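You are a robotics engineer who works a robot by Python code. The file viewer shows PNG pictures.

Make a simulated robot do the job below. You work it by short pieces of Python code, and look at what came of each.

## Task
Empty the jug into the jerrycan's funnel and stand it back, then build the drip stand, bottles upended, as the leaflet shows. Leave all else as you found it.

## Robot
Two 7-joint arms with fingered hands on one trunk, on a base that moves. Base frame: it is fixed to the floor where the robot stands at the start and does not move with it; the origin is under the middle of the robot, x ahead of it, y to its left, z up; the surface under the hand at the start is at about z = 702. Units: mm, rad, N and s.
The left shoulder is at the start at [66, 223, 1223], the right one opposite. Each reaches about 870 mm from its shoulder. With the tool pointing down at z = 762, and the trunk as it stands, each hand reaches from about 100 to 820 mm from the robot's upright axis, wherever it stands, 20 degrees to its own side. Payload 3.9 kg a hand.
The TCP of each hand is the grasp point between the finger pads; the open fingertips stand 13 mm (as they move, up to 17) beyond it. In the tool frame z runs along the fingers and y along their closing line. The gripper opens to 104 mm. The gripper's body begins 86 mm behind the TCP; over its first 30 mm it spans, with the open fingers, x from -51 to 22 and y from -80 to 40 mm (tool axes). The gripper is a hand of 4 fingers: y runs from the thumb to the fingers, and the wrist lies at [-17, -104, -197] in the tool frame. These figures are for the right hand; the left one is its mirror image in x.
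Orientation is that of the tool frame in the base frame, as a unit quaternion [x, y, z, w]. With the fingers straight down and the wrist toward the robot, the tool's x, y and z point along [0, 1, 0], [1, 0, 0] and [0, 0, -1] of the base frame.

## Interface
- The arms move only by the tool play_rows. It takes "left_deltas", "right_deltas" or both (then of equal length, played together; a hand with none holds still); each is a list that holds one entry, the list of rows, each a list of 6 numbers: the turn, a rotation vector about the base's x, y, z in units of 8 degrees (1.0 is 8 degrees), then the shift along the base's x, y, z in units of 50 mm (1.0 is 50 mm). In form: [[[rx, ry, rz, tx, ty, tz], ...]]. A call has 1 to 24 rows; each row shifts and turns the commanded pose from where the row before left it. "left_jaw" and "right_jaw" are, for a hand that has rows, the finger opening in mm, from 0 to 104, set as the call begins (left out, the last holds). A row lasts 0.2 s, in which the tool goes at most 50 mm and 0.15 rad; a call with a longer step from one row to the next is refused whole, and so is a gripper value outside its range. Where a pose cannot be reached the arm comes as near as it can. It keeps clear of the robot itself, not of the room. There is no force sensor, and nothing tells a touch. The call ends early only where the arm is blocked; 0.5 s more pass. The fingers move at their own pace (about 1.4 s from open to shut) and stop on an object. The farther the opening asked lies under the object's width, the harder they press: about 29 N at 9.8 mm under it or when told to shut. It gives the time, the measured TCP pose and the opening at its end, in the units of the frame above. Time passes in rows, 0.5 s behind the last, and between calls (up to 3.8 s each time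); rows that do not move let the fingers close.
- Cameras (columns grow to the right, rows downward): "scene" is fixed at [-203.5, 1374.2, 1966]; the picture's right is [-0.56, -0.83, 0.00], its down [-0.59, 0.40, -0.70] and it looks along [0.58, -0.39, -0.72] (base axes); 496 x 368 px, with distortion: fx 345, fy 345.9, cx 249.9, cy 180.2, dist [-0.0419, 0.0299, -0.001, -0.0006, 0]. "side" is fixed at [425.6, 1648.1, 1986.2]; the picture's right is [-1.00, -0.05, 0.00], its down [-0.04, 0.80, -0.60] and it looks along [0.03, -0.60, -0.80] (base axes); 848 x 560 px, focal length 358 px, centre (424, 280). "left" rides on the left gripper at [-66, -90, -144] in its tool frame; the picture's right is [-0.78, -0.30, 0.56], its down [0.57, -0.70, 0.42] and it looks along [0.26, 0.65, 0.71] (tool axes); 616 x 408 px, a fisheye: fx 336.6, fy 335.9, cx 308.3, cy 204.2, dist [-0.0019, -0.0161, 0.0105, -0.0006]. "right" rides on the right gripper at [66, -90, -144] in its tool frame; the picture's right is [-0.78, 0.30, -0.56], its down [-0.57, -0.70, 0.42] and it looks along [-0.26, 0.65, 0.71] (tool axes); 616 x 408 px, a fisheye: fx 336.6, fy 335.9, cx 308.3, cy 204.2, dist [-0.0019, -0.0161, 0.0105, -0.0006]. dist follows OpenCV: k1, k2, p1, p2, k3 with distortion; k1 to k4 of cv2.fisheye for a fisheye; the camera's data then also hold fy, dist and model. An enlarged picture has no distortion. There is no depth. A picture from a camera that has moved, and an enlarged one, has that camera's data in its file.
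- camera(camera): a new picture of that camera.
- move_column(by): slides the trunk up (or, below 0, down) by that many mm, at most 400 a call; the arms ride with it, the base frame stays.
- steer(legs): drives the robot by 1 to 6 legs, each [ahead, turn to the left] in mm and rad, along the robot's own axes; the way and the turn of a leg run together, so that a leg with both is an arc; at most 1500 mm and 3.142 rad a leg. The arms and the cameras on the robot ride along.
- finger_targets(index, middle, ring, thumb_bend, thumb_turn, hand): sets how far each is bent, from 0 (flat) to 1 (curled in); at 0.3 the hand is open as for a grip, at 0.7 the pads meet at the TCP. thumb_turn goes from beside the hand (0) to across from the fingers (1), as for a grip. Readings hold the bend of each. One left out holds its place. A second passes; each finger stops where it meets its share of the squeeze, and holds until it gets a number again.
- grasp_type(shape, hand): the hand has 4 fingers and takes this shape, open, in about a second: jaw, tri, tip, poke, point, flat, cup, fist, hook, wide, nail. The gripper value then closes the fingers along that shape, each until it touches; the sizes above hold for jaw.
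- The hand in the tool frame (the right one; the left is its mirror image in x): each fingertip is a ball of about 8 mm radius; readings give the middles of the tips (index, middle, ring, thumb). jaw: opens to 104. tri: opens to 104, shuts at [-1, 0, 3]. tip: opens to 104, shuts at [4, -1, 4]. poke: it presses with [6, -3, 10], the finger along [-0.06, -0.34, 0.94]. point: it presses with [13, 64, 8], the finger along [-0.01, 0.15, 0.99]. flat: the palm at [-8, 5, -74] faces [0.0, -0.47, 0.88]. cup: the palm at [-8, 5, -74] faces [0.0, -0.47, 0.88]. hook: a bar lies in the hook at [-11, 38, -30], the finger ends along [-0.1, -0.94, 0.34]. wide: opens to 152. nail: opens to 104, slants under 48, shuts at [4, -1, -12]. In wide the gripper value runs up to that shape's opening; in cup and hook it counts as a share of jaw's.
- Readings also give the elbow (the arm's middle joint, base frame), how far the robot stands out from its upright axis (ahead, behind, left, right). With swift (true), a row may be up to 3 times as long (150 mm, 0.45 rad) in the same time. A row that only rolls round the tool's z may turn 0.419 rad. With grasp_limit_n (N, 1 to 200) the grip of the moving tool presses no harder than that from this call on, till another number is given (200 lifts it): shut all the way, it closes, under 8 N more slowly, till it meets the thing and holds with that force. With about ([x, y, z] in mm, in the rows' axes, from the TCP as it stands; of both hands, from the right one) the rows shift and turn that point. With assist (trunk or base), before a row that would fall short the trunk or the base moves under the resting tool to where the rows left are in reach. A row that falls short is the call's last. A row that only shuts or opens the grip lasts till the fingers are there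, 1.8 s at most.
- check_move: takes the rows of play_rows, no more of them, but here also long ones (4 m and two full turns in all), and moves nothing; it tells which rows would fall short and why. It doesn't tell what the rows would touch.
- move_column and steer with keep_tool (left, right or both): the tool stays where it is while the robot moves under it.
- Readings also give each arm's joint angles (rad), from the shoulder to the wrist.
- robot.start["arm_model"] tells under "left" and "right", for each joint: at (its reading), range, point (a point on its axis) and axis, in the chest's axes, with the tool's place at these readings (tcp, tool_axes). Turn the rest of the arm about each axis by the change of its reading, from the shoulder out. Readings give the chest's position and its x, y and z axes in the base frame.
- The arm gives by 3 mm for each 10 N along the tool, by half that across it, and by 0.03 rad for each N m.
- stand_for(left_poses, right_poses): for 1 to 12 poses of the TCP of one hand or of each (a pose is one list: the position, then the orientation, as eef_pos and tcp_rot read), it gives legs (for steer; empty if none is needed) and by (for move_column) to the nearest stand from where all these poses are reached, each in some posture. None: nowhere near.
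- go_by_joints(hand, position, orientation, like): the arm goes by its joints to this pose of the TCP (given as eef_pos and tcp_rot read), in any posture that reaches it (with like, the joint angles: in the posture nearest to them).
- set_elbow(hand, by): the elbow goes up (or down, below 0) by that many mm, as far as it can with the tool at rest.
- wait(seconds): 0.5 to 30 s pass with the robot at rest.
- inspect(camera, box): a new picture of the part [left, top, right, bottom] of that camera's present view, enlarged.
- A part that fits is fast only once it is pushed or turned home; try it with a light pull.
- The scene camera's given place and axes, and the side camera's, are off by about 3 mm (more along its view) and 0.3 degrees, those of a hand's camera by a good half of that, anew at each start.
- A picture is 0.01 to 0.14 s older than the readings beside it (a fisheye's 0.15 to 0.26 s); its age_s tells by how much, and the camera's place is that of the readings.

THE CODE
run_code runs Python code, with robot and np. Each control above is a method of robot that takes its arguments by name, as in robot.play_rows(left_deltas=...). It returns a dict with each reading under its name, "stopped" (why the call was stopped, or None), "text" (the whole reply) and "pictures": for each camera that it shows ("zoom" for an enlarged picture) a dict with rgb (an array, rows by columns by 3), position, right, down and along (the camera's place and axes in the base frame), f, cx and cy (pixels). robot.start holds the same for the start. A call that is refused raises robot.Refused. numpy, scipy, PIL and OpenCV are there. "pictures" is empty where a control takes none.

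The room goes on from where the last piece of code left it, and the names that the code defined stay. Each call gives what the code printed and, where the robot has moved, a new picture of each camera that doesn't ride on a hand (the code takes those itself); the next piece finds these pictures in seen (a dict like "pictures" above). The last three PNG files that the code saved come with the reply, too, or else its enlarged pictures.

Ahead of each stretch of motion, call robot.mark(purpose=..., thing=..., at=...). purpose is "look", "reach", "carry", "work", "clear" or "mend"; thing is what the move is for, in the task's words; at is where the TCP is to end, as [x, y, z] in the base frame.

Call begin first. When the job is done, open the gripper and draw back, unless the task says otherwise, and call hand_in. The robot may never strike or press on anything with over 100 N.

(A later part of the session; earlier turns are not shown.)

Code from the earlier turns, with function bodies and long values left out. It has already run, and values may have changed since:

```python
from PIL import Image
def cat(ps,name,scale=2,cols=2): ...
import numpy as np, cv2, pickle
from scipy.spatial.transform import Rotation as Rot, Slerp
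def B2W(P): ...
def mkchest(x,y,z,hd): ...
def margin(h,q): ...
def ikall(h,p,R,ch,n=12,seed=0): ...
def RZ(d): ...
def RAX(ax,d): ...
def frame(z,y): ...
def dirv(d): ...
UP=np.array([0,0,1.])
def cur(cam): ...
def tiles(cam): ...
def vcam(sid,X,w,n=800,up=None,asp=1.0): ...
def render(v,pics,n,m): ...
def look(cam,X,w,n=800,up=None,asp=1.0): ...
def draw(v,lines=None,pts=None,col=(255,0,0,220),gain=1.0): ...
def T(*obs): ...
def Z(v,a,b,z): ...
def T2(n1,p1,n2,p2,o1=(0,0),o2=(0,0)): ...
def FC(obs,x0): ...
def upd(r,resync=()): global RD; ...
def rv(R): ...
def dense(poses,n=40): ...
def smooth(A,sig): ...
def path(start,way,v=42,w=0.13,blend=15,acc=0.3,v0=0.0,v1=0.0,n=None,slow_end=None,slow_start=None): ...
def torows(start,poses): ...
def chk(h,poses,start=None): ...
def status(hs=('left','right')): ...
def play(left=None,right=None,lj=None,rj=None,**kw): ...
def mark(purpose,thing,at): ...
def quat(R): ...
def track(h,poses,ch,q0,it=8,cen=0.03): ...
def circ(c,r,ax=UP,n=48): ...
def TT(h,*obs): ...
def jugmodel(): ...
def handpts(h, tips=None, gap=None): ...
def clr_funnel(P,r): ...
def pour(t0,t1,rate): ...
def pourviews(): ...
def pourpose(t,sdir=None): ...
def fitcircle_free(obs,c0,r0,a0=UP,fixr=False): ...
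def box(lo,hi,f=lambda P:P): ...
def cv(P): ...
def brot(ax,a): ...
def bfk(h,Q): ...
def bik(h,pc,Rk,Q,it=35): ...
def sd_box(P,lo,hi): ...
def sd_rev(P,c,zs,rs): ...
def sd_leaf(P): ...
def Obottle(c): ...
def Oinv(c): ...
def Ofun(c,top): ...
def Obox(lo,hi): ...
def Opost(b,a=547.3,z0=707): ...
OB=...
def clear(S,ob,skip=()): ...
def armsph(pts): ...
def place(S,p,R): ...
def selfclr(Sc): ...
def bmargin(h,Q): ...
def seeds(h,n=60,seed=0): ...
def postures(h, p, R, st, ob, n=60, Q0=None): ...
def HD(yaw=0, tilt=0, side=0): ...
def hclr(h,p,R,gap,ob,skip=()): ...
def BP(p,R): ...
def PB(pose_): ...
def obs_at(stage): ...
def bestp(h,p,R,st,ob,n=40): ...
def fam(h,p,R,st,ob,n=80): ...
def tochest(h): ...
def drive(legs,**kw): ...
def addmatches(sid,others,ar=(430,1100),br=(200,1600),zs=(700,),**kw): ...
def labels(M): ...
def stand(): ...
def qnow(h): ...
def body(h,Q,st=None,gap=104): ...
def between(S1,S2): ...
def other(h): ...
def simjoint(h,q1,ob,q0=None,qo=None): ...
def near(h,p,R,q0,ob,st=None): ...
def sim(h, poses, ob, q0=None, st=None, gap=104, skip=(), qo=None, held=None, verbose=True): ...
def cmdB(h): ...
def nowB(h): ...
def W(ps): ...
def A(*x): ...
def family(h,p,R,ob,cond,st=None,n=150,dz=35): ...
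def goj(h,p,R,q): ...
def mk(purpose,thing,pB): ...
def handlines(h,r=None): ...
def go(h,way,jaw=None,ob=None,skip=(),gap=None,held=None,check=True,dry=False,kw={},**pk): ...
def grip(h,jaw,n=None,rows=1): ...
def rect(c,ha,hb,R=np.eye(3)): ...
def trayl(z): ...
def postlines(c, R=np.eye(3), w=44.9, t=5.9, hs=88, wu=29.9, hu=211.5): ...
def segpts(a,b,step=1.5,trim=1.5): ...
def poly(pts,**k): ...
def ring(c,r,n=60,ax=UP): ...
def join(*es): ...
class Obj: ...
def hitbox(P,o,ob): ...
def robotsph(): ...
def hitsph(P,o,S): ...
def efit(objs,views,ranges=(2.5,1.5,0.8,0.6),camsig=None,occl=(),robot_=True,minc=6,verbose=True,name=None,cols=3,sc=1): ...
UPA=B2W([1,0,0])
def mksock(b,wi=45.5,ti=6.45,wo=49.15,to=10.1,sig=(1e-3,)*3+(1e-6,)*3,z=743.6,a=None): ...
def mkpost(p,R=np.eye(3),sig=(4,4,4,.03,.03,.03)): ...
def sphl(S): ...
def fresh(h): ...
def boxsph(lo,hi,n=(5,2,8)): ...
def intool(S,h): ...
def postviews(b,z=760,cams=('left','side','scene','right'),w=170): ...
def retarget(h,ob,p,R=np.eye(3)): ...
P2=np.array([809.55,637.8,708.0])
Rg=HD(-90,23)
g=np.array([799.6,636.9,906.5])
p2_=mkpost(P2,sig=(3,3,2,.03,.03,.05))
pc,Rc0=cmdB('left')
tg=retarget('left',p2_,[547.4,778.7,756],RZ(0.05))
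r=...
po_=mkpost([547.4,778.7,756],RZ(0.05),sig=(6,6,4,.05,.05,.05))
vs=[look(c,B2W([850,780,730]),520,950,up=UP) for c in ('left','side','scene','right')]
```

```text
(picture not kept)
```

```python
Rl=np.array([[0,1,0],[0,0,-1],[-1,0,0.]]).T
vs=[look(c,B2W([575,740,715]),290,900,up=UPA) for c in ('left','side','right')]
pl=mkpost([679,724,714],RZ(-1.5)@Rl,sig=(5,5,3,.03,.03,.05))
so_=mksock(778.7,sig=(2,2,.3,.001,.001,.01))
efit([pl,so_],vs,ranges=(6,4,3,2,1.2,.8,.6),name='fit.png',sc=0.7)
print(pl.R)
for q in ([30,0,209],[-30,0,209],[30,0,86],[45,0,86],[0,0,238]): print(q,pl.p+pl.R@q)
np.set_printoptions(linewidth=160)
print(handpts('left',gap=60).round(1))
```

```text
[v0 o0 n323 0.07] [v0 o1 n283 0.12] [v1 o0 n338 0.11] [v1 o1 n284 0.08] [v2 o0 n346 0.09] [v2 o1 n234 0.18]
 obj 0 p [673.43 717.3  715.58] rot [-71.17 -66.47  66.17] +- [0.29 0.34 0.28] [0.06 0.07 0.04]
 obj 1 p [548.03 778.68 743.58] rot [-0.01 -0.01  0.1 ] +- [0.27 0.31 0.24] [0.06 0.05 0.05]
[[ 0.07  0.   -1.  ]
 [ 1.    0.    0.07]
 [ 0.   -1.   -0.  ]]
[30, 0, 209] [467.04 761.87 715.09]
[-30, 0, 209] [462.84 702.01 714.99]
[30, 0, 86] [589.74 753.25 715.41]
[45, 0, 86] [590.79 768.21 715.44]
[0, 0, 238] [436.01 733.97 714.96]
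[[ -13.    31.   -78.    11. ]
 [ -12.9   36.7  -70.3   10.8]
 [ -12.8   42.4  -62.7   10.6]
 [ -12.7   48.   -55.    10.4]
 [ -12.6   53.7  -47.3   10.2]
 [ -12.5   59.4  -39.7   10. ]
 [ -12.5   59.4  -39.7   10. ]
 [ -12.4   55.1  -31.1    9.6]
 [ -12.3   50.8  -22.6    9.2]
 [ -12.2   46.6  -14.1    8.8]
 [ -12.1   42.3   -5.5    8.4]
 [ -12.    38.     3.     8. ]
 [  10.    31.   -78.    11. ]
 [  10.1   36.6  -70.2   10.8]
 [  10.2   42.2  -62.4   10.6]
 [  10.3   47.9  -54.7   10.4]
 [  10.4   53.5  -46.9   10.2]
 [  10.5   59.1  -39.1   10. ]
 [  10.5   59.1  -39.1   10. ]
 [  10.6   54.9  -30.5    9.6]
 [  10.7   50.7  -21.9    9.2]
 [  10.8   46.4  -13.2    8.8]
 [  10.9   42.2   -4.6    8.4]
 [  11.    38.     4.     8. ]
 [  33.    31.   -78.    11. ]
 [  33.2   36.7  -70.6   10.8]
 [  33.4   42.4  -63.3   10.6]
 [  33.6   48.   -55.9   10.4]
 [  33.8   53.7  -48.6   10.2]
 [  34.    59.4  -41.2   10. ]
 [  34.    59.4  -41.2   10. ]
 [  34.2   55.1  -33.     9.6]
 [  34.4   50.8  -24.7    9.2]
 [  34.6   46.6  -16.5    8.8]
 [  34.8   42.3   -8.2    8.4]
 [  35.    38.     0.     8. ]
 [  -8.   -23.   -93.    14. ]
 [  -7.2  -25.1  -83.6   13.6]
 [  -6.4  -27.2  -74.2   13.2]
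 [  -5.6  -29.3  -64.8   12.8]
 [  -4.8  -31.4  -55.4   12.4]
 [  -4.   -33.5  -46.    12. ]
 [  -4.   -33.5  -46.    11. ]
 [  -3.2  -34.4  -36.6   10.4]
 [  -2.4  -35.3  -27.2    9.8]
 [  -1.6  -36.2  -17.8    9.2]
 [  -0.8  -37.1   -8.4    8.6]
 [   0.   -38.     1.     8. ]
 [  -8.    22.   -84.    16. ]
 [  -8.     7.2  -92.2   16.2]
 [  -8.    -7.6 -100.4   16.4]
 [  -8.   -22.4 -108.6   16.6]
 [  -8.   -37.2 -116.8   16.8]
 [  -8.   -52.  -125.    17. ]
 [  13.    22.   -84.    16. ]
 [  13.     7.2  -92.2   16.2]
 [  13.    -7.6 -100.4   16.4]
 [  13.   -22.4 -108.6   16.6]
 [  13.   -37.2 -116.8   16.8]
 [  13.   -52.  -125.    17. ]
 [  35.    22.   -84.    16. ]
 [  35.     7.2  -92.2   16.2]
 [  35.    -7.6 -100.4   16.4]
 [  35.   -22.4 -108.6   16.6]
 [  35.   -37.2 -116.8   16.8]
 [  35.   -52.  -125.    17. ]
 [  17.   -66.  -147.    43. ]
 [  17.   -78.7 -163.7   46. ]
 [  17.   -91.3 -180.3   49. ]
 [  17.  -104.  -197.    52. ]
 [ -72.   -96.  -155.    22. ]]
at 194 s; pictures: fit.png
```

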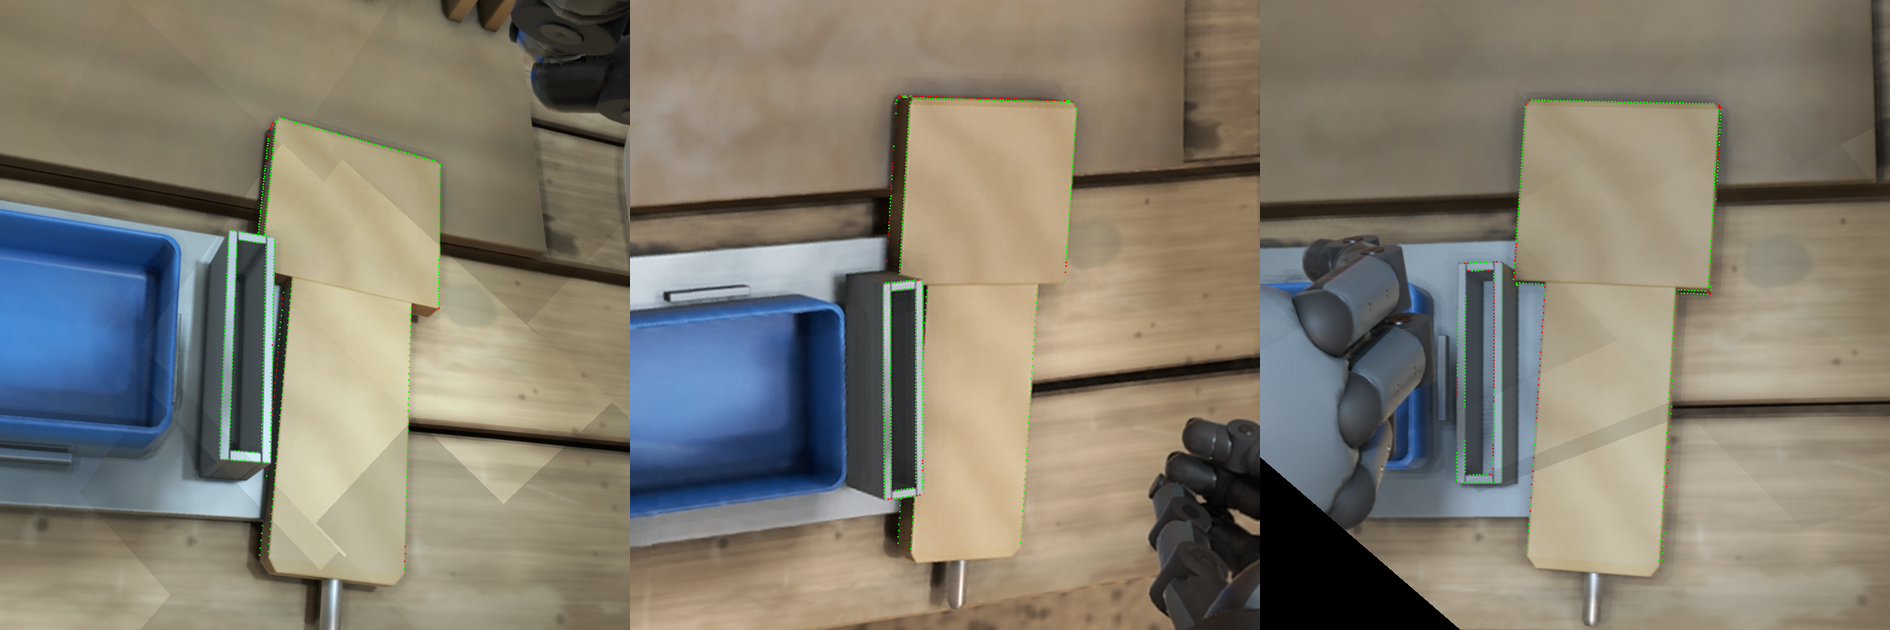

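```python
yaw=np.degrees(np.arctan2(-pl.R[1,2],-pl.R[0,2]));print(yaw)
Rg=HD(-90+yaw,0);sg=192.5;g=pl.p+pl.R@[0,0,sg];g[2]=717.3;print(g)
ps=path(cmdB('left'),[(g+[0,0,100],Rg),(g+[0,0,42],Rg),(g,Rg)],blend=25)
Q=sim('left',ps,OB,gap=76,skip=('table',))
# post in the tool
pin_t=Rg.T@(pl.p-g);Rin_t=Rg.T@pl.R
def tcp_for(p,R): 
    Rh=R@Rin_t.T;return np.array(p,float)-Rh@pin_t,Rh
Rup=RZ(180)
for Rup in (RZ(0),RZ(180)): print(tcp_for([547.8,778.7,756],Rup))
held=np.array([np.r_[pin_t+Rin_t@[x,0,z],7] for z in np.linspace(6,80,6) for x in np.linspace(-39,39,6)]+[np.r_[pin_t+Rin_t@[x,0,z],7] for z in np.linspace(90,205,8) for x in np.linspace(-24,24,4)])
```

```text
-4.0162103259125255
[481.4  730.78 717.3 ]
left n=10 err 0.0 margin 0.24(q4@0) arm 104 post1@9 hand 4 sockR@7 other 180 self 83 qend [ 1.14  0.21 -1.97  1.61  0.58 -0.38  0.6 ]
(array([547.8 , 776.48, 948.49]), array([[-0., -1., -0.],
       [ 0., -0.,  1.],
       [-1., -0.,  0.]]))
(array([547.8 , 780.92, 948.49]), array([[ 0.,  1.,  0.],
       [-0.,  0., -1.],
       [-1., -0.,  0.]]))
at 194 s; pictures: none, as the robot has not moved
```

```python
Rup=RZ(180);pf,Rf=tcp_for([547.8,778.7,760],Rup)
sl=lambda Ra,Rb,t: Rot.from_rotvec(rv(Rb@Ra.T)*t).as_matrix()@Ra
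R1=RAX(pl.R[:,0],0)@Rg
for sgn in (1,-1):
    Rt=RAX(pl.R[:,0],sgn*12)@Rg
    if Rt[2,0]<0: R1=Rt
p1=g+[4,-4,60]
way=[(p1,R1),(np.array([510,745,905.]),sl(R1,Rf,.45)),(np.array([540,772,975.]),sl(R1,Rf,.92)),(pf,Rf)]
ps2=path((g,Rg),way,blend=20,v=30,w=0.12)
Q2=sim('left',ps2,OB,q0=Q[-1],gap=60,skip=('table',),held=held)
print(Q2)
print([round(float(place(held,p_,R_)[:,2].min()-7)) for p_,R_ in ps2])
print([ (round(float(clear(place(held,p_,R_),OB)[0])),str(clear(place(held,p_,R_),OB)[1])) for p_,R_ in ps2])
sim('left',path((pf,Rf),[(pf-[0,0,60],Rf),(pf+[0,50,-50],Rf)]),OB,q0=Q2[-1],gap=76);
```

```text
left n=22 err 0.0 margin 0.35(q4@18) arm 56 post1@11 hand 4 sockR@1 other 274 self 66 held -0 sockR@0 qend [-0.29  0.3  -0.92  2.11  0.48 -0.15  1.05]
[[ 1.17  0.21 -1.98  1.62  0.62 -0.36  0.6 ]
 [ 1.25  0.21 -2.    1.65  0.74 -0.32  0.59]
 [ 1.4   0.2  -2.03  1.68  0.95 -0.22  0.57]
 [ 1.51  0.22 -2.07  1.73  1.12 -0.09  0.58]
 [ 1.45  0.31 -2.01  1.78  1.1  -0.08  0.6 ]
 [ 1.37  0.4  -1.94  1.83  1.06 -0.09  0.63]
 [ 1.28  0.48 -1.87  1.87  1.03 -0.1   0.65]
 [ 1.18  0.55 -1.79  1.92  1.   -0.11  0.69]
 [ 1.07  0.61 -1.7   1.96  0.96 -0.12  0.72]
 [ 0.96  0.66 -1.6   2.    0.92 -0.14  0.76]
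 [ 0.83  0.68 -1.5   2.04  0.87 -0.16  0.81]
 [ 0.7   0.69 -1.41  2.06  0.82 -0.16  0.85]
 [ 0.57  0.69 -1.33  2.08  0.78 -0.17  0.88]
 [ 0.44  0.67 -1.24  2.1   0.73 -0.18  0.92]
 [ 0.31  0.63 -1.17  2.12  0.68 -0.19  0.95]
 [ 0.18  0.58 -1.09  2.13  0.63 -0.2   0.98]
 [ 0.06  0.52 -1.03  2.15  0.58 -0.22  1.01]
 [-0.06  0.45 -0.98  2.16  0.54 -0.23  1.03]
 [-0.17  0.38 -0.95  2.17  0.49 -0.23  1.05]
 [-0.24  0.33 -0.93  2.14  0.48 -0.19  1.05]
 [-0.27  0.31 -0.92  2.12  0.48 -0.16  1.05]
 [-0.29  0.3  -0.92  2.11  0.48 -0.15  1.05]]
[710, 715, 723, 731, 735, 737, 740, 743, 747, 751, 754, 754, 753, 754, 756, 759, 764, 770, 774, 768, 762, 759]
[(0, 'sockR'), (0, 'sockR'), (1, 'sockR'), (8, 'sockR'), (14, 'sockR'), (18, 'sockR'), (22, 'sockR'), (26, 'sockR'), (27, 'tray'), (26, 'tray'), (22, 'tray'), (14, 'tray'), (9, 'tray'), (10, 'tray'), (12, 'tray'), (15, 'tray'), (20, 'tray'), (28, 'tray'), (32, 'sockR'), (26, 'sockR'), (20, 'sockR'), (17, 'sockR')]
left n=6 err 0.0 margin 0.42(q4@0) arm 106 tray@3 hand 95 tray@3 other 291 self 72 qend [-0.19  0.54 -0.95  2.05  0.61  0.08  1.11]
at 194 s; pictures: none, as the robot has not moved
```

```python
mk('mend','fallen post',g)
r=go('left',[(g+[0,0,110],Rg),(g+[0,0,38],Rg)],jaw=76,blend=25,slow_end=(20,15))
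status(('left',));print(r['left_fingertips'])
vs=[look(c,B2W([490,740,735]),170,640,up=UPA) for c in ('left','side','right','scene')]
pl2=mkpost(pl.p,pl.R,sig=(3,3,2,.01,.01,.02))
tips=np.array(r['left_fingertips']);pn,Rn=nowB('left')
low=[circ(pn+Rn@t-[0,0,38],8) for t in tips] if False else []
cat([draw(v,handlines('left')) for v in vs],'g.png',0.75,4)
efit([pl2],vs[:3],ranges=(3,2,1.2,.8,.6),name='fit.png',sc=0.7)
```

```text
left B [480.79 732.19 754.3 ] err [-0.61  1.4  -1.  ] [-0.04 -0.23 -0.06] gap 75.7 q [ 1.21  0.26 -1.94  1.74  0.61 -0.43  0.61] elb [ 531.33 1142.61 1120.4 ]
t 196.5 chest [ 180.23  919.26 1226.2 ] base [-48.5, 938.9, 0.261]
[[-11.7, 46.4, 3.9], [11.5, 45.4, 3.4], [32.6, 45.5, 0.9], [-0.2, -46.3, 2.7]]
[v0 o0 n86 0.06] [v1 o0 n47 0.28] [v2 o0 n29 0.07]
 obj 0 p [673.52 718.07 717.01] rot [-70.85 -67.01  65.82] +- [0.79 0.55 0.74] [0.21 0.21 0.13]
at 196 s; pictures: scene, side, g.png, fit.png
```

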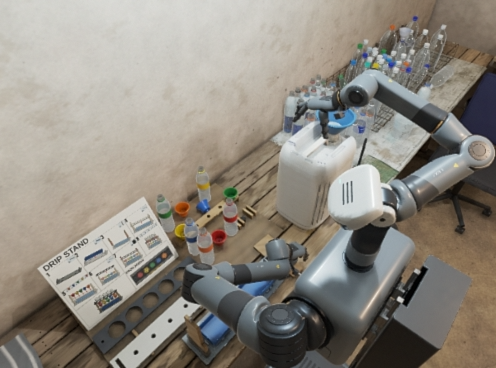

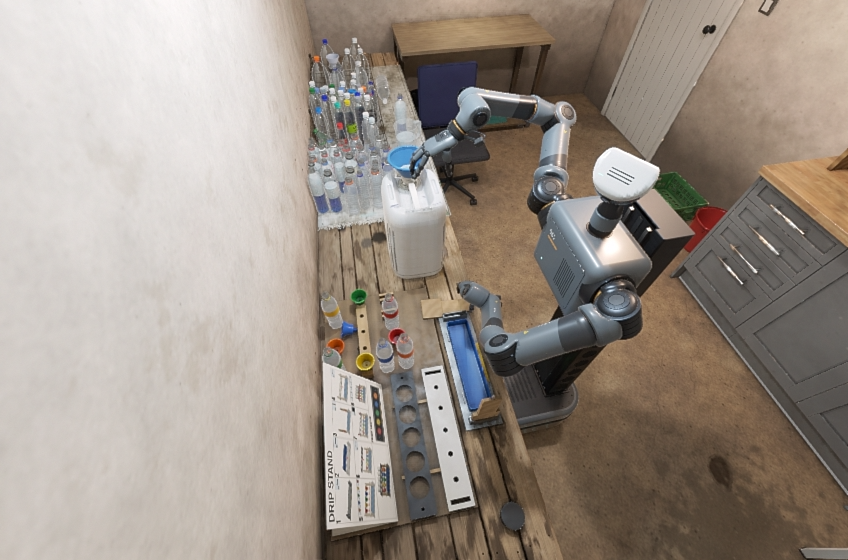

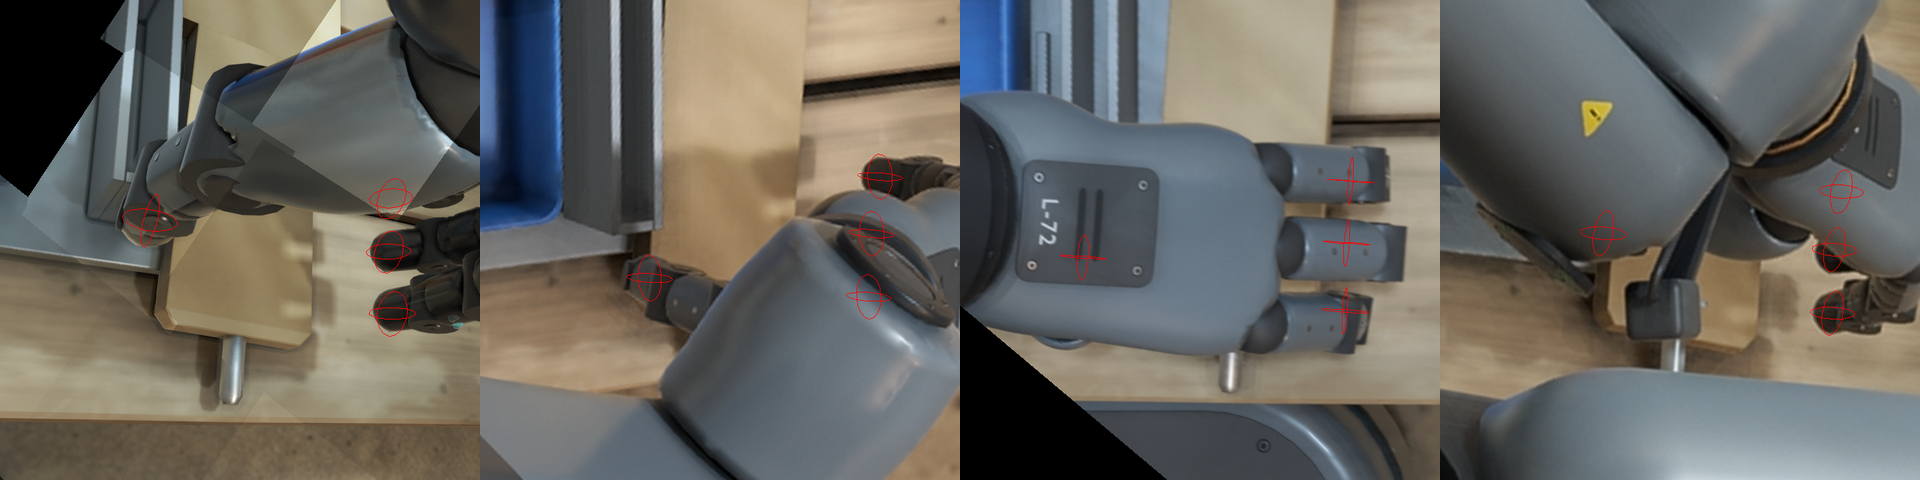

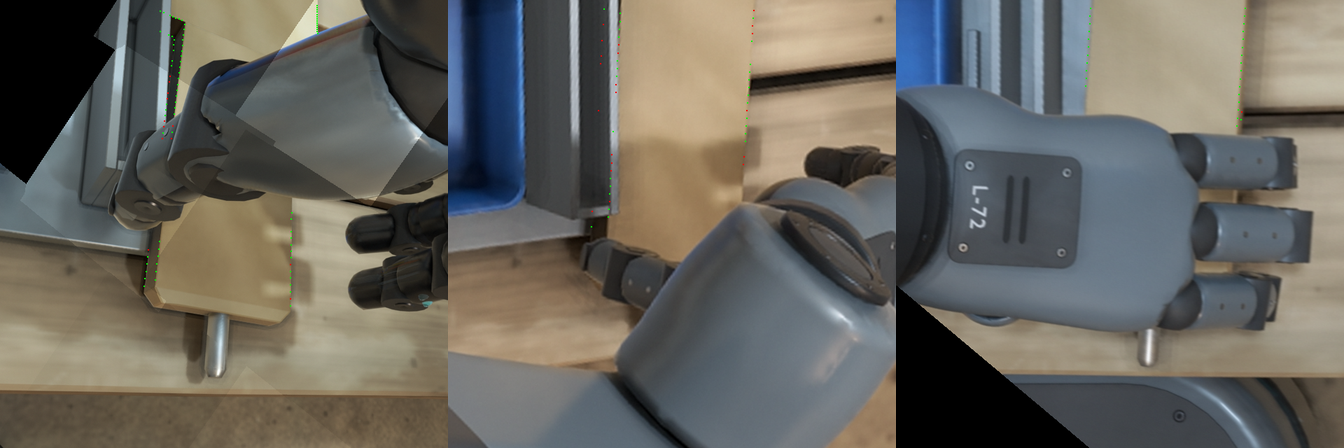

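```python
g=np.array([480.9,730.3,718.6])
r=go('left',[(g,Rg)],v=14,blend=0)
status(('left',))
r=grip('left',0,20)
status(('left',))
vs=[look(c,B2W([490,735,725]),150,640,up=UPA) for c in ('left','side','right')]
cat([draw(v,handlines('left')) for v in vs],'g.png',1,3)
vs=[look(c,B2W([575,740,715]),290,900,up=UPA) for c in ('left','side','right')]
efit([pl],vs,ranges=(3,2,1.2,.8,.6),name='fit.png',sc=0.7)
```

```text
left B [479.02 730.88 718.1 ] err [-1.88  0.58 -0.5 ] [ 0.08 -0.24 -0.06] gap 75.7 q [ 1.13  0.21 -1.96  1.62  0.58 -0.39  0.58] elb [ 518.97 1133.11 1094.9 ]
t 198.0 chest [ 179.52  920.16 1225.7 ] base [-48.5, 938.9, 0.261]
left gap 50.9 tips [[-8.5, 29.1, 4.7], [10.7, 29.9, 3.8], [31.8, 31.9, 0.2], [1.9, -41.0, 3.3]] bend [0.54, 0.53, 0.52, 0.48, 1.0]
left B [479.75 730.49 718.9 ] err [-1.15  0.19  0.3 ] [ 0.44 -0.18 -0.29] gap 50.9 q [ 1.14  0.21 -1.97  1.62  0.59 -0.39  0.58] elb [ 521.59 1133.69 1097.7 ]
t 200.1 chest [ 179.76  920.31 1225.6 ] base [-48.5, 938.9, 0.261]
[v0 o0 n135 0.14] [v1 o0 n348 0.14] [v2 o0 n286 0.07]
 obj 0 p [673.59 713.01 715.8 ] rot [-72.59 -64.05  63.9 ] +- [0.29 0.38 0.44] [0.08 0.09 0.05]
at 200 s; pictures: scene, side, g.png, fit.png
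```

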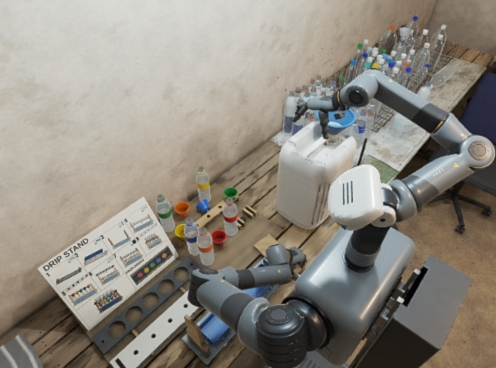

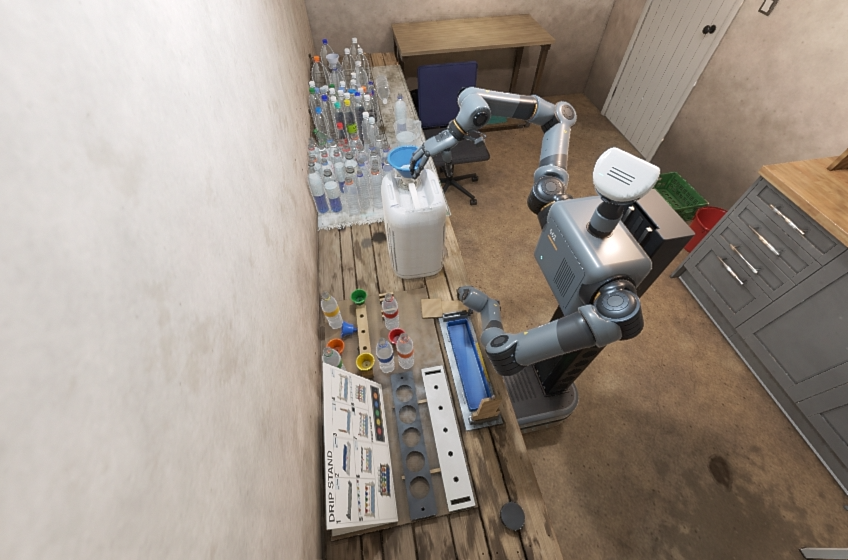

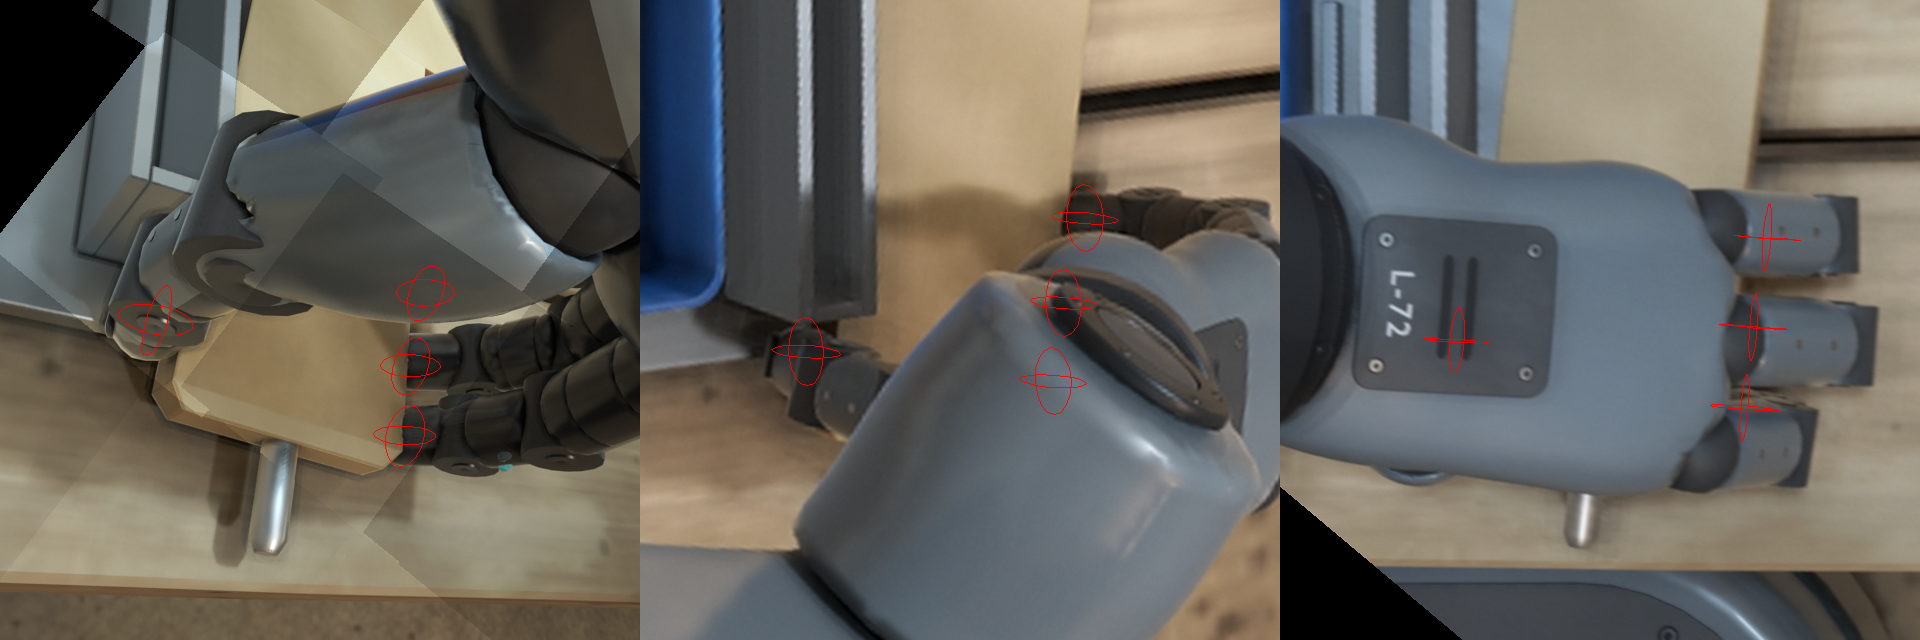

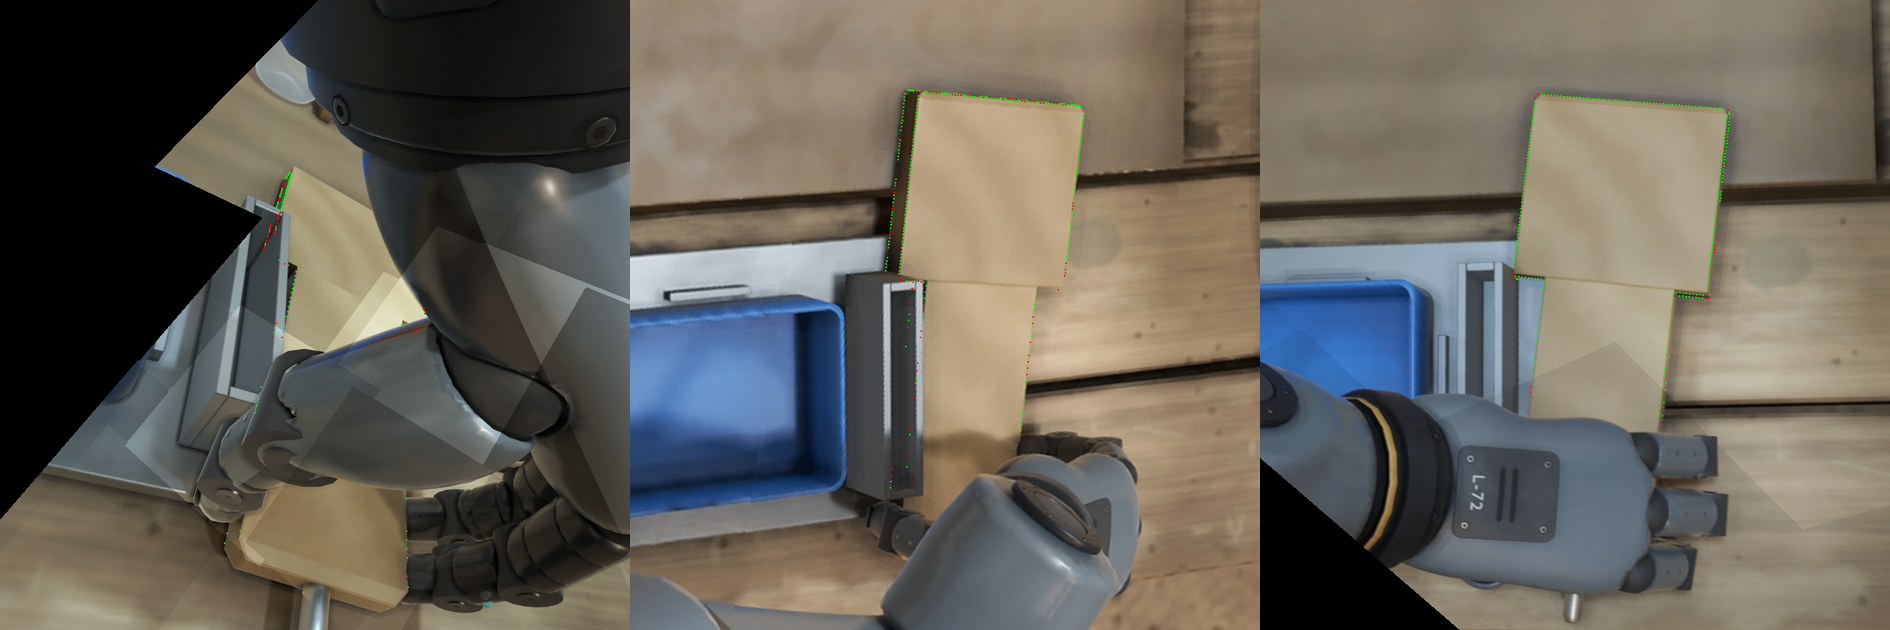

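```python
pc,Rc0=cmdB('left');pin_t=Rc0.T@(pl.p-pc);Rin_t=Rc0.T@pl.R
for sgn in (1,-1):
    Rt=RAX(pl.R[:,0],sgn*14)@Rc0
    if Rt[2,0]<-0.05: R1=Rt
p1=pc+[5,-6,64]
r=go('left',[(p1,R1)],v=14,w=0.06,blend=0)
status(('left',));print(r['left_fingertips'])
pl.p=p1+R1@pin_t;pl.R=R1@Rin_t;pl.sig=np.array([4,4,8,.06,.06,.06]);print('expected',pl.p,np.degrees(rv(pl.R)))
vs=[look(c,B2W([575,730,750]),300,900,up=UPA) for c in ('left','side','right')]
efit([pl],vs,ranges=(6,4,3,2,1.2,.8,.6),name='fit.png',sc=0.7)
pn,Rn=cmdB('left');print(Rn.T@(pl.p-pn),pin_t,np.degrees(rv(Rn.T@pl.R@Rin_t.T)))
```

```text
left B [485.49 724.12 782.4 ] err [-0.41 -0.18 -0.2 ] [0.11 0.   0.1 ] gap 50.4 q [ 1.75  0.03 -2.23  1.67  1.29  0.1   0.65] elb [ 538.78 1038.23 1249.4 ]
t 202.2 chest [ 180.25  920.19 1225.9 ] base [-48.5, 938.9, 0.261]
[[-8.5, 29.1, 4.7], [11.0, 30.7, 4.4], [32.3, 30.6, 0.6], [0.2, -40.2, 2.5]]
expected [672.22 707.83 733.11] [-61.63 -54.38  69.43]
[v0 o0 n101 0.08] [v1 o0 n141 0.05] [v2 o0 n245 0.12]
 obj 0 p [666.93 707.56 721.98] rot [-57.49 -51.42  72.95] +- [0.31 0.4  0.52] [0.17 0.13 0.07]
[191.01   4.55  14.86] [193.43   3.75   2.8 ] [-0.79 -5.13 -1.4 ]
at 202 s; pictures: scene, side, fit.png
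```

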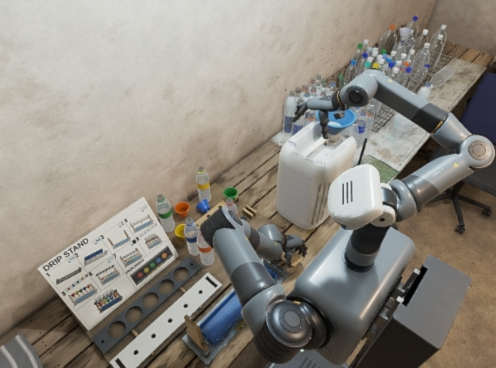

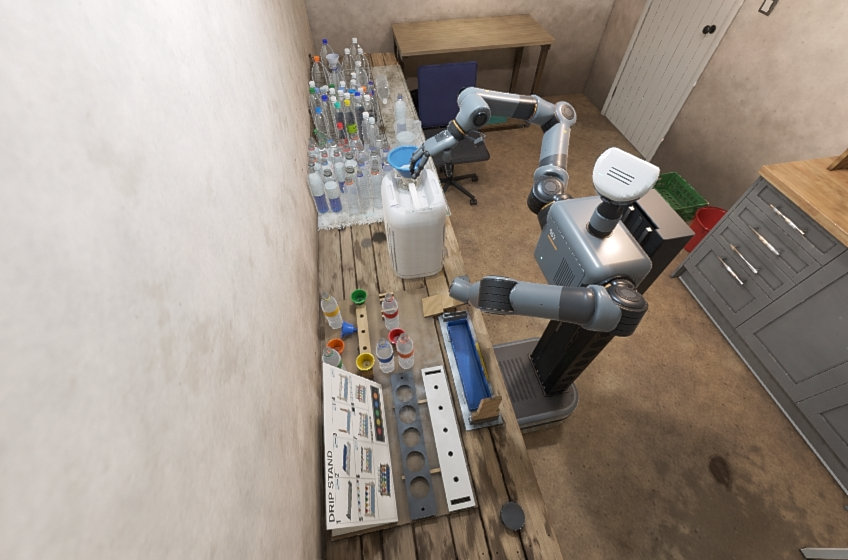

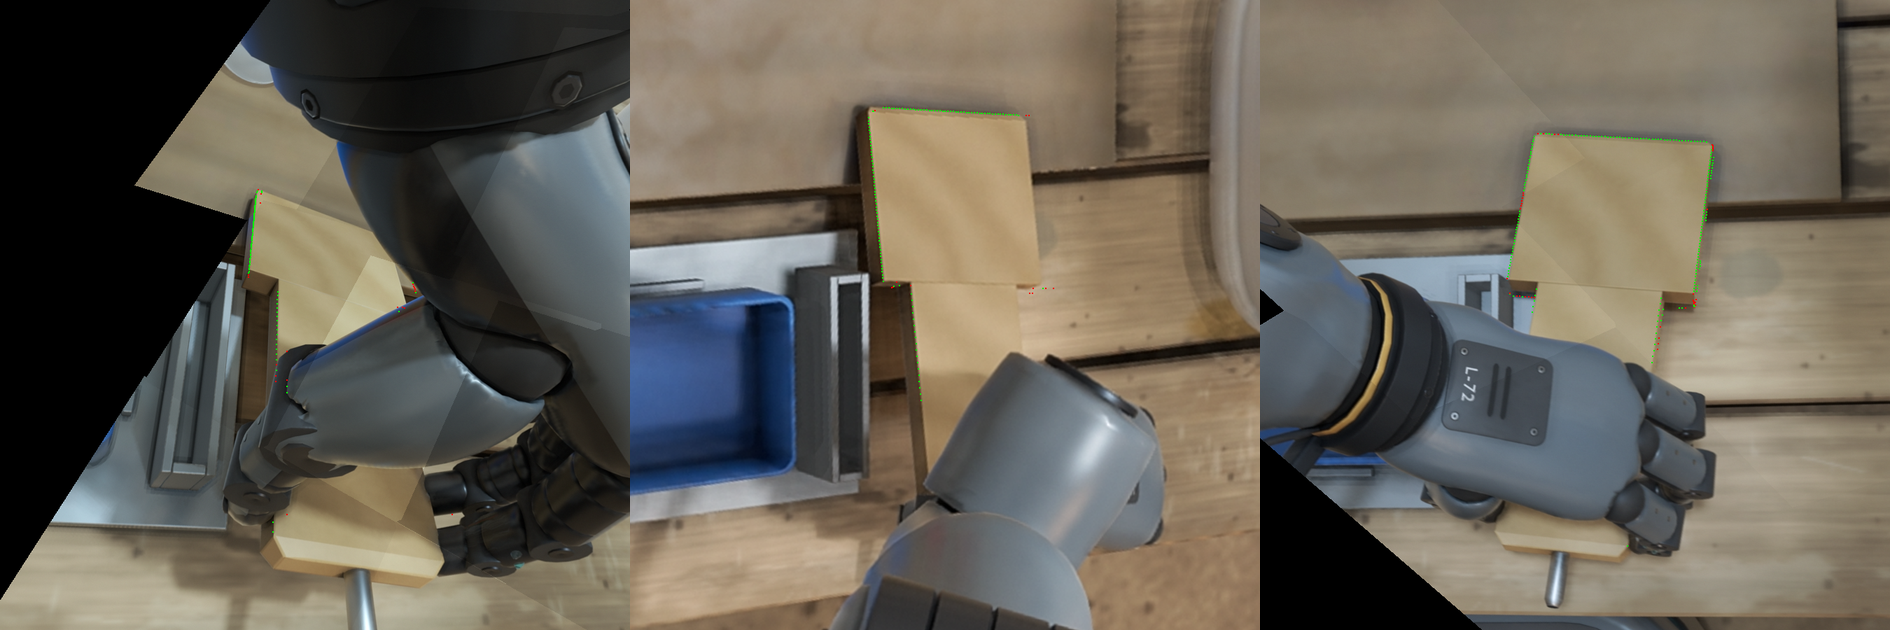

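```python
pl=mkpost([668,708,715.5],RAX(pl.R[:,0],0)@pl.R,sig=(4,4,4,.06,.06,.06))
ax=pl.R[:,2].copy();top=p1+R1@[0,-5,3];d=top-pl.p;d/=np.linalg.norm(d);pl.R=Rot.from_rotvec(np.cross(ax,d)).as_matrix()@pl.R
efit([pl],vs,ranges=(4,3,2,1.2,.8,.6),name='fit.png',sc=0.7)
pn,Rn=nowB('left');print(Rn.T@(pl.p-pn),np.degrees(rv(Rn.T@pl.R@Rin_t.T)))
for t in r['left_fingertips']: print(pl.R.T@(pn+Rn@t-pl.p))
print(pl.R)
v=look('left',B2W(pn),130,900,up=UP);Image.fromarray(draw(v,handlines('left'))).save('g.png') if not isinstance(draw(v,[]),Image.Image) else draw(v,handlines('left')).save('g.png')
```

```text
[v0 o0 n270 0.06] [v1 o0 n285 0.07] [v2 o0 n247 0.07]
 obj 0 p [666.43 711.02 716.18] rot [-57.   -51.62  72.39] +- [0.29 0.37 0.44] [0.06 0.09 0.05]
[192.05   1.45  20.39] [-0.15 -5.2  -1.24]
[-34.41   2.26 200.1 ]
[-35.36   0.23 180.66]
[-34.58  -5.44 159.8 ]
[ 35.12  -0.93 193.97]
[[ 0.1  -0.33 -0.94]
 [ 0.99  0.03  0.09]
 [ 0.   -0.95  0.33]]
at 202 s; pictures: fit.png, g.png
```

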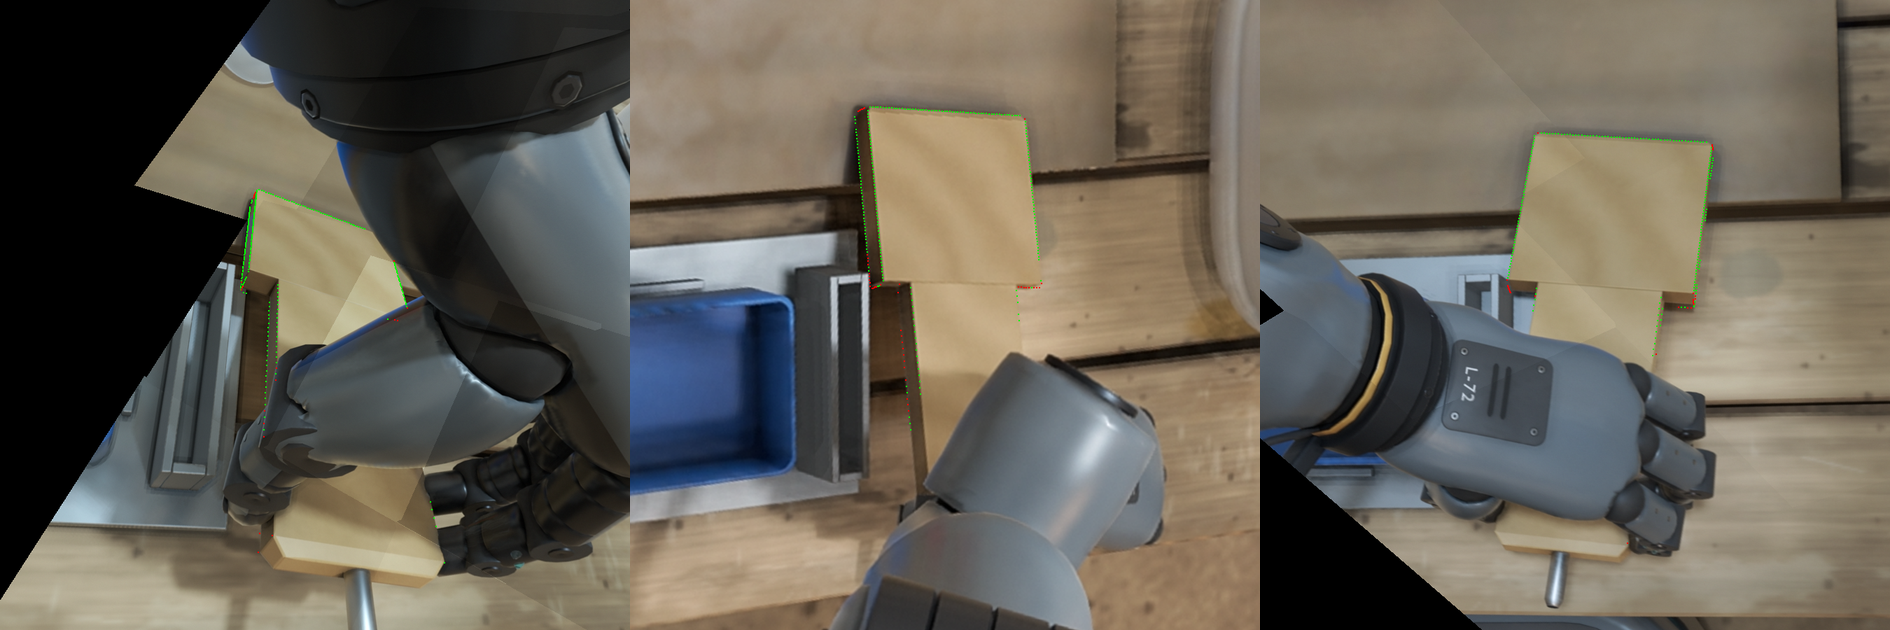

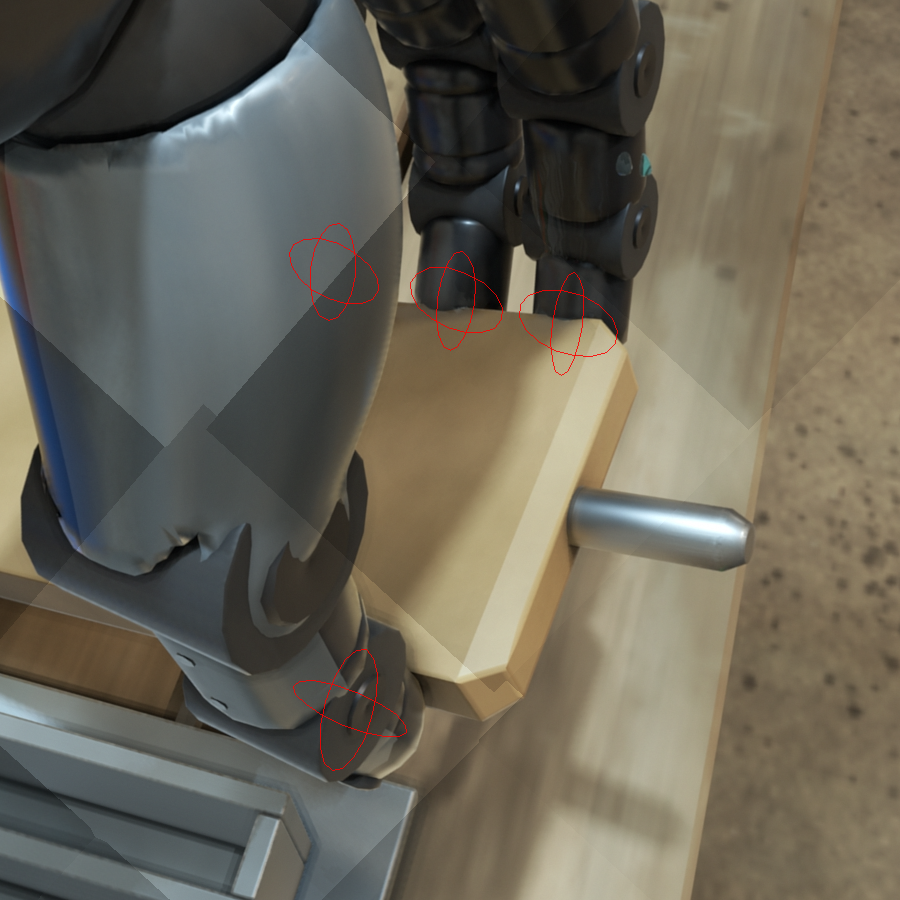

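```python
def postR(psi,phi): return RZ(psi)@RAX([0,1,0],phi)@Rl
print(postR(-5.6,19.3),pl.R)
pc,Rc0=cmdB('left');R0_=postR(-5.6,19.3)
gl=R0_.T@(pc-pl.p);Rhl=R0_.T@Rc0;print(gl)
def hp(psi,phi,F,lead):
    R=postR(psi,phi);return np.array(F,float)+R@gl,R@RAX([1,0,0],lead)@Rhl
print(np.degrees(np.arcsin(-hp(-5.6,19.3,pl.p,3)[1][2,0])))
def pivot(keys):
    from scipy.interpolate import PchipInterpolator as PI
    K=np.array(keys,float);f=PI(np.arange(len(K)),K);return [hp(k[0],k[1],k[2:5],k[5]) for k in f(np.linspace(0,len(K)-1,40))[1:]]
sgn=1 if -hp(-5.6,19.3,pl.p,3)[1][2,0]>-Rc0[2,0] else -1
keys=[(-5.6,19.3,*pl.p,0),(12,33,669,714,715.3,sgn*2.5),(38,52,675,722,714.3,sgn*3.5),(65,72,682,732,713.5,sgn*3.5),(82,85,680,742,730,sgn*3.5),(90,90,660,755,768,sgn*3.5)]
way=pivot(keys);ps=path(cmdB('left'),way,v=26,w=0.11,blend=0)
held=np.array([np.r_[Rhl.T@(np.array([x,0,z])-gl),7] for z in np.linspace(6,80,6) for x in np.linspace(-39,39,6)])
Q=sim('left',ps,OB,gap=54,skip=('table',),held=held);print(Q);print(chk('left',W(ps)))
```

```text
[[ 0.1  -0.33 -0.94]
 [ 1.    0.03  0.09]
 [ 0.   -0.94  0.33]] [[ 0.1  -0.33 -0.94]
 [ 0.99  0.03  0.09]
 [ 0.   -0.95  0.33]]
[ -4.4   -2.88 192.75]
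16.97683979503143
left n=23 err 0.0 margin 0.19(q3@5) arm 76 b_orange@15 hand 24 b_red@18 other 251 self 163 held 5 sockR@0 qend [ 1.54  0.47 -2.05  1.9   2.38  1.05  0.86]
[[ 1.77  0.02 -2.24  1.66  1.3   0.13  0.68]
 [ 1.82 -0.03 -2.28  1.64  1.32  0.2   0.78]
 [ 1.87 -0.07 -2.32  1.6   1.32  0.29  0.92]
 [ 1.89 -0.1  -2.35  1.55  1.32  0.37  1.06]
 [ 1.9  -0.12 -2.37  1.51  1.33  0.42  1.19]
 [ 1.89 -0.12 -2.37  1.47  1.35  0.46  1.28]
 [ 1.88 -0.11 -2.37  1.45  1.37  0.49  1.35]
 [ 1.85 -0.09 -2.36  1.42  1.4   0.5   1.41]
 [ 1.82 -0.06 -2.35  1.41  1.44  0.51  1.44]
 [ 1.79 -0.03 -2.32  1.4   1.49  0.51  1.44]
 [ 1.76  0.01 -2.29  1.41  1.55  0.5   1.43]
 [ 1.73  0.05 -2.26  1.42  1.63  0.5   1.39]
 [ 1.69  0.1  -2.22  1.43  1.72  0.5   1.34]
 [ 1.66  0.14 -2.19  1.45  1.81  0.52  1.27]
 [ 1.63  0.18 -2.16  1.48  1.91  0.56  1.21]
 [ 1.6   0.21 -2.14  1.5   2.01  0.61  1.15]
 [ 1.57  0.25 -2.13  1.54  2.09  0.67  1.09]
 [ 1.55  0.29 -2.11  1.59  2.16  0.75  1.05]
 [ 1.52  0.34 -2.09  1.65  2.22  0.84  1.  ]
 [ 1.51  0.39 -2.08  1.73  2.29  0.94  0.95]
 [ 1.52  0.43 -2.06  1.82  2.34  1.01  0.9 ]
 [ 1.53  0.46 -2.06  1.88  2.37  1.04  0.87]
 [ 1.54  0.47 -2.05  1.9   2.38  1.05  0.86]]
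every row is in reach
left fingertips at the last pose, as now bent (base frame): [[492.0, 899.0, 968.0], [493.0, 900.0, 948.0], [492.0, 903.0, 927.0], [423.0, 884.0, 960.0]]
at 202 s; pictures: scene, side
```

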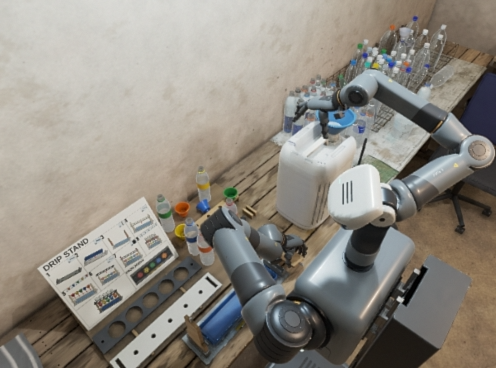

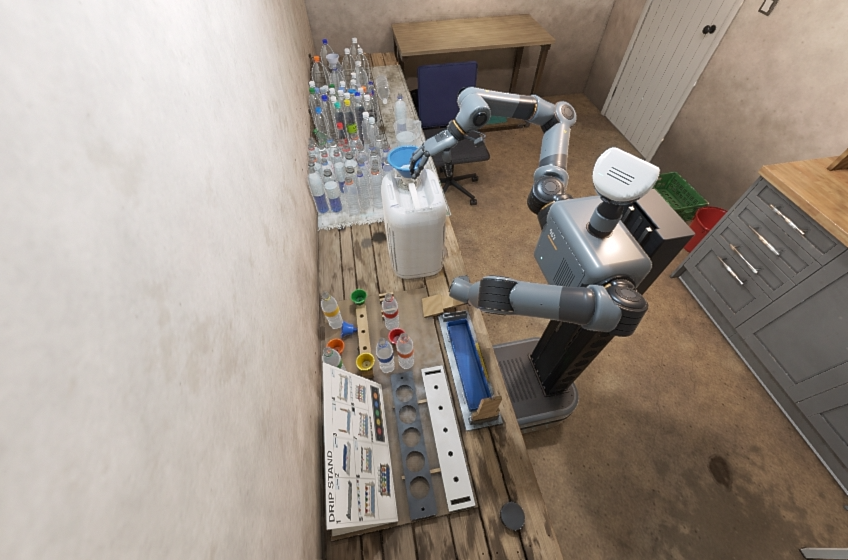

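```python
mk('mend','fallen post',hp(90,90,[547.8,778.7,708],3.5)[0])
way=pivot(keys);way1=way[:24];ps=path(cmdB('left'),way1,v=24,w=0.10,blend=0)
r=play(left=W(ps));status(('left',));print(r['left_fingertips'])
pe,Re=cmdB('left');R_=Re@(RAX([1,0,0],sgn*3.5)@Rhl).T
pl=mkpost(pe-R_@gl,R_,sig=(5,5,4,.06,.06,.06));print('exp',pl.p)
vs=[look(c,B2W(pl.p+R_@[0,0,110]),300,900,up=UP) for c in ('left','side','right','scene')]
efit([pl],vs,ranges=(6,4,3,2,1.2,.8,.6),name='fit.png',sc=0.55,cols=4)
pn,Rn=nowB('left')
for t in r['left_fingertips']: print(pl.R.T@(pn+Rn@t-pl.p))
```

```text
left B [665.22 682.77 899.8 ] err [0.22 0.32 0.78] [-0.19  0.04  0.32] gap 50.5 q [ 0.79  0.35 -1.29  1.51  1.13 -0.11  1.12] elb [ 473.07 1191.81 1041.6 ]
t 206.6 chest [ 179.3   920.52 1228.4 ] base [-48.5, 938.9, 0.261]
[[-8.5, 29.1, 4.7], [11.3, 30.0, 4.3], [32.3, 30.6, 0.6], [0.2, -40.2, 2.5]]
exp [681.99 732.76 713.65]
[v0 o0 n222 0.12] [v1 o0 n81 0.10] [v2 o0 n256 0.10] [v3 o0 n271 0.09]
 obj 0 p [678.63 730.88 708.65] rot [ -4.37 -22.18 155.35] +- [0.23 0.31 0.43] [0.06 0.04 0.05]
[-35.51  -0.79 204.92]
[-35.88  -1.94 185.13]
[-35.94  -6.44 164.28]
[ 33.99  -3.48 198.16]
at 207 s; pictures: scene, side, fit.png
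```

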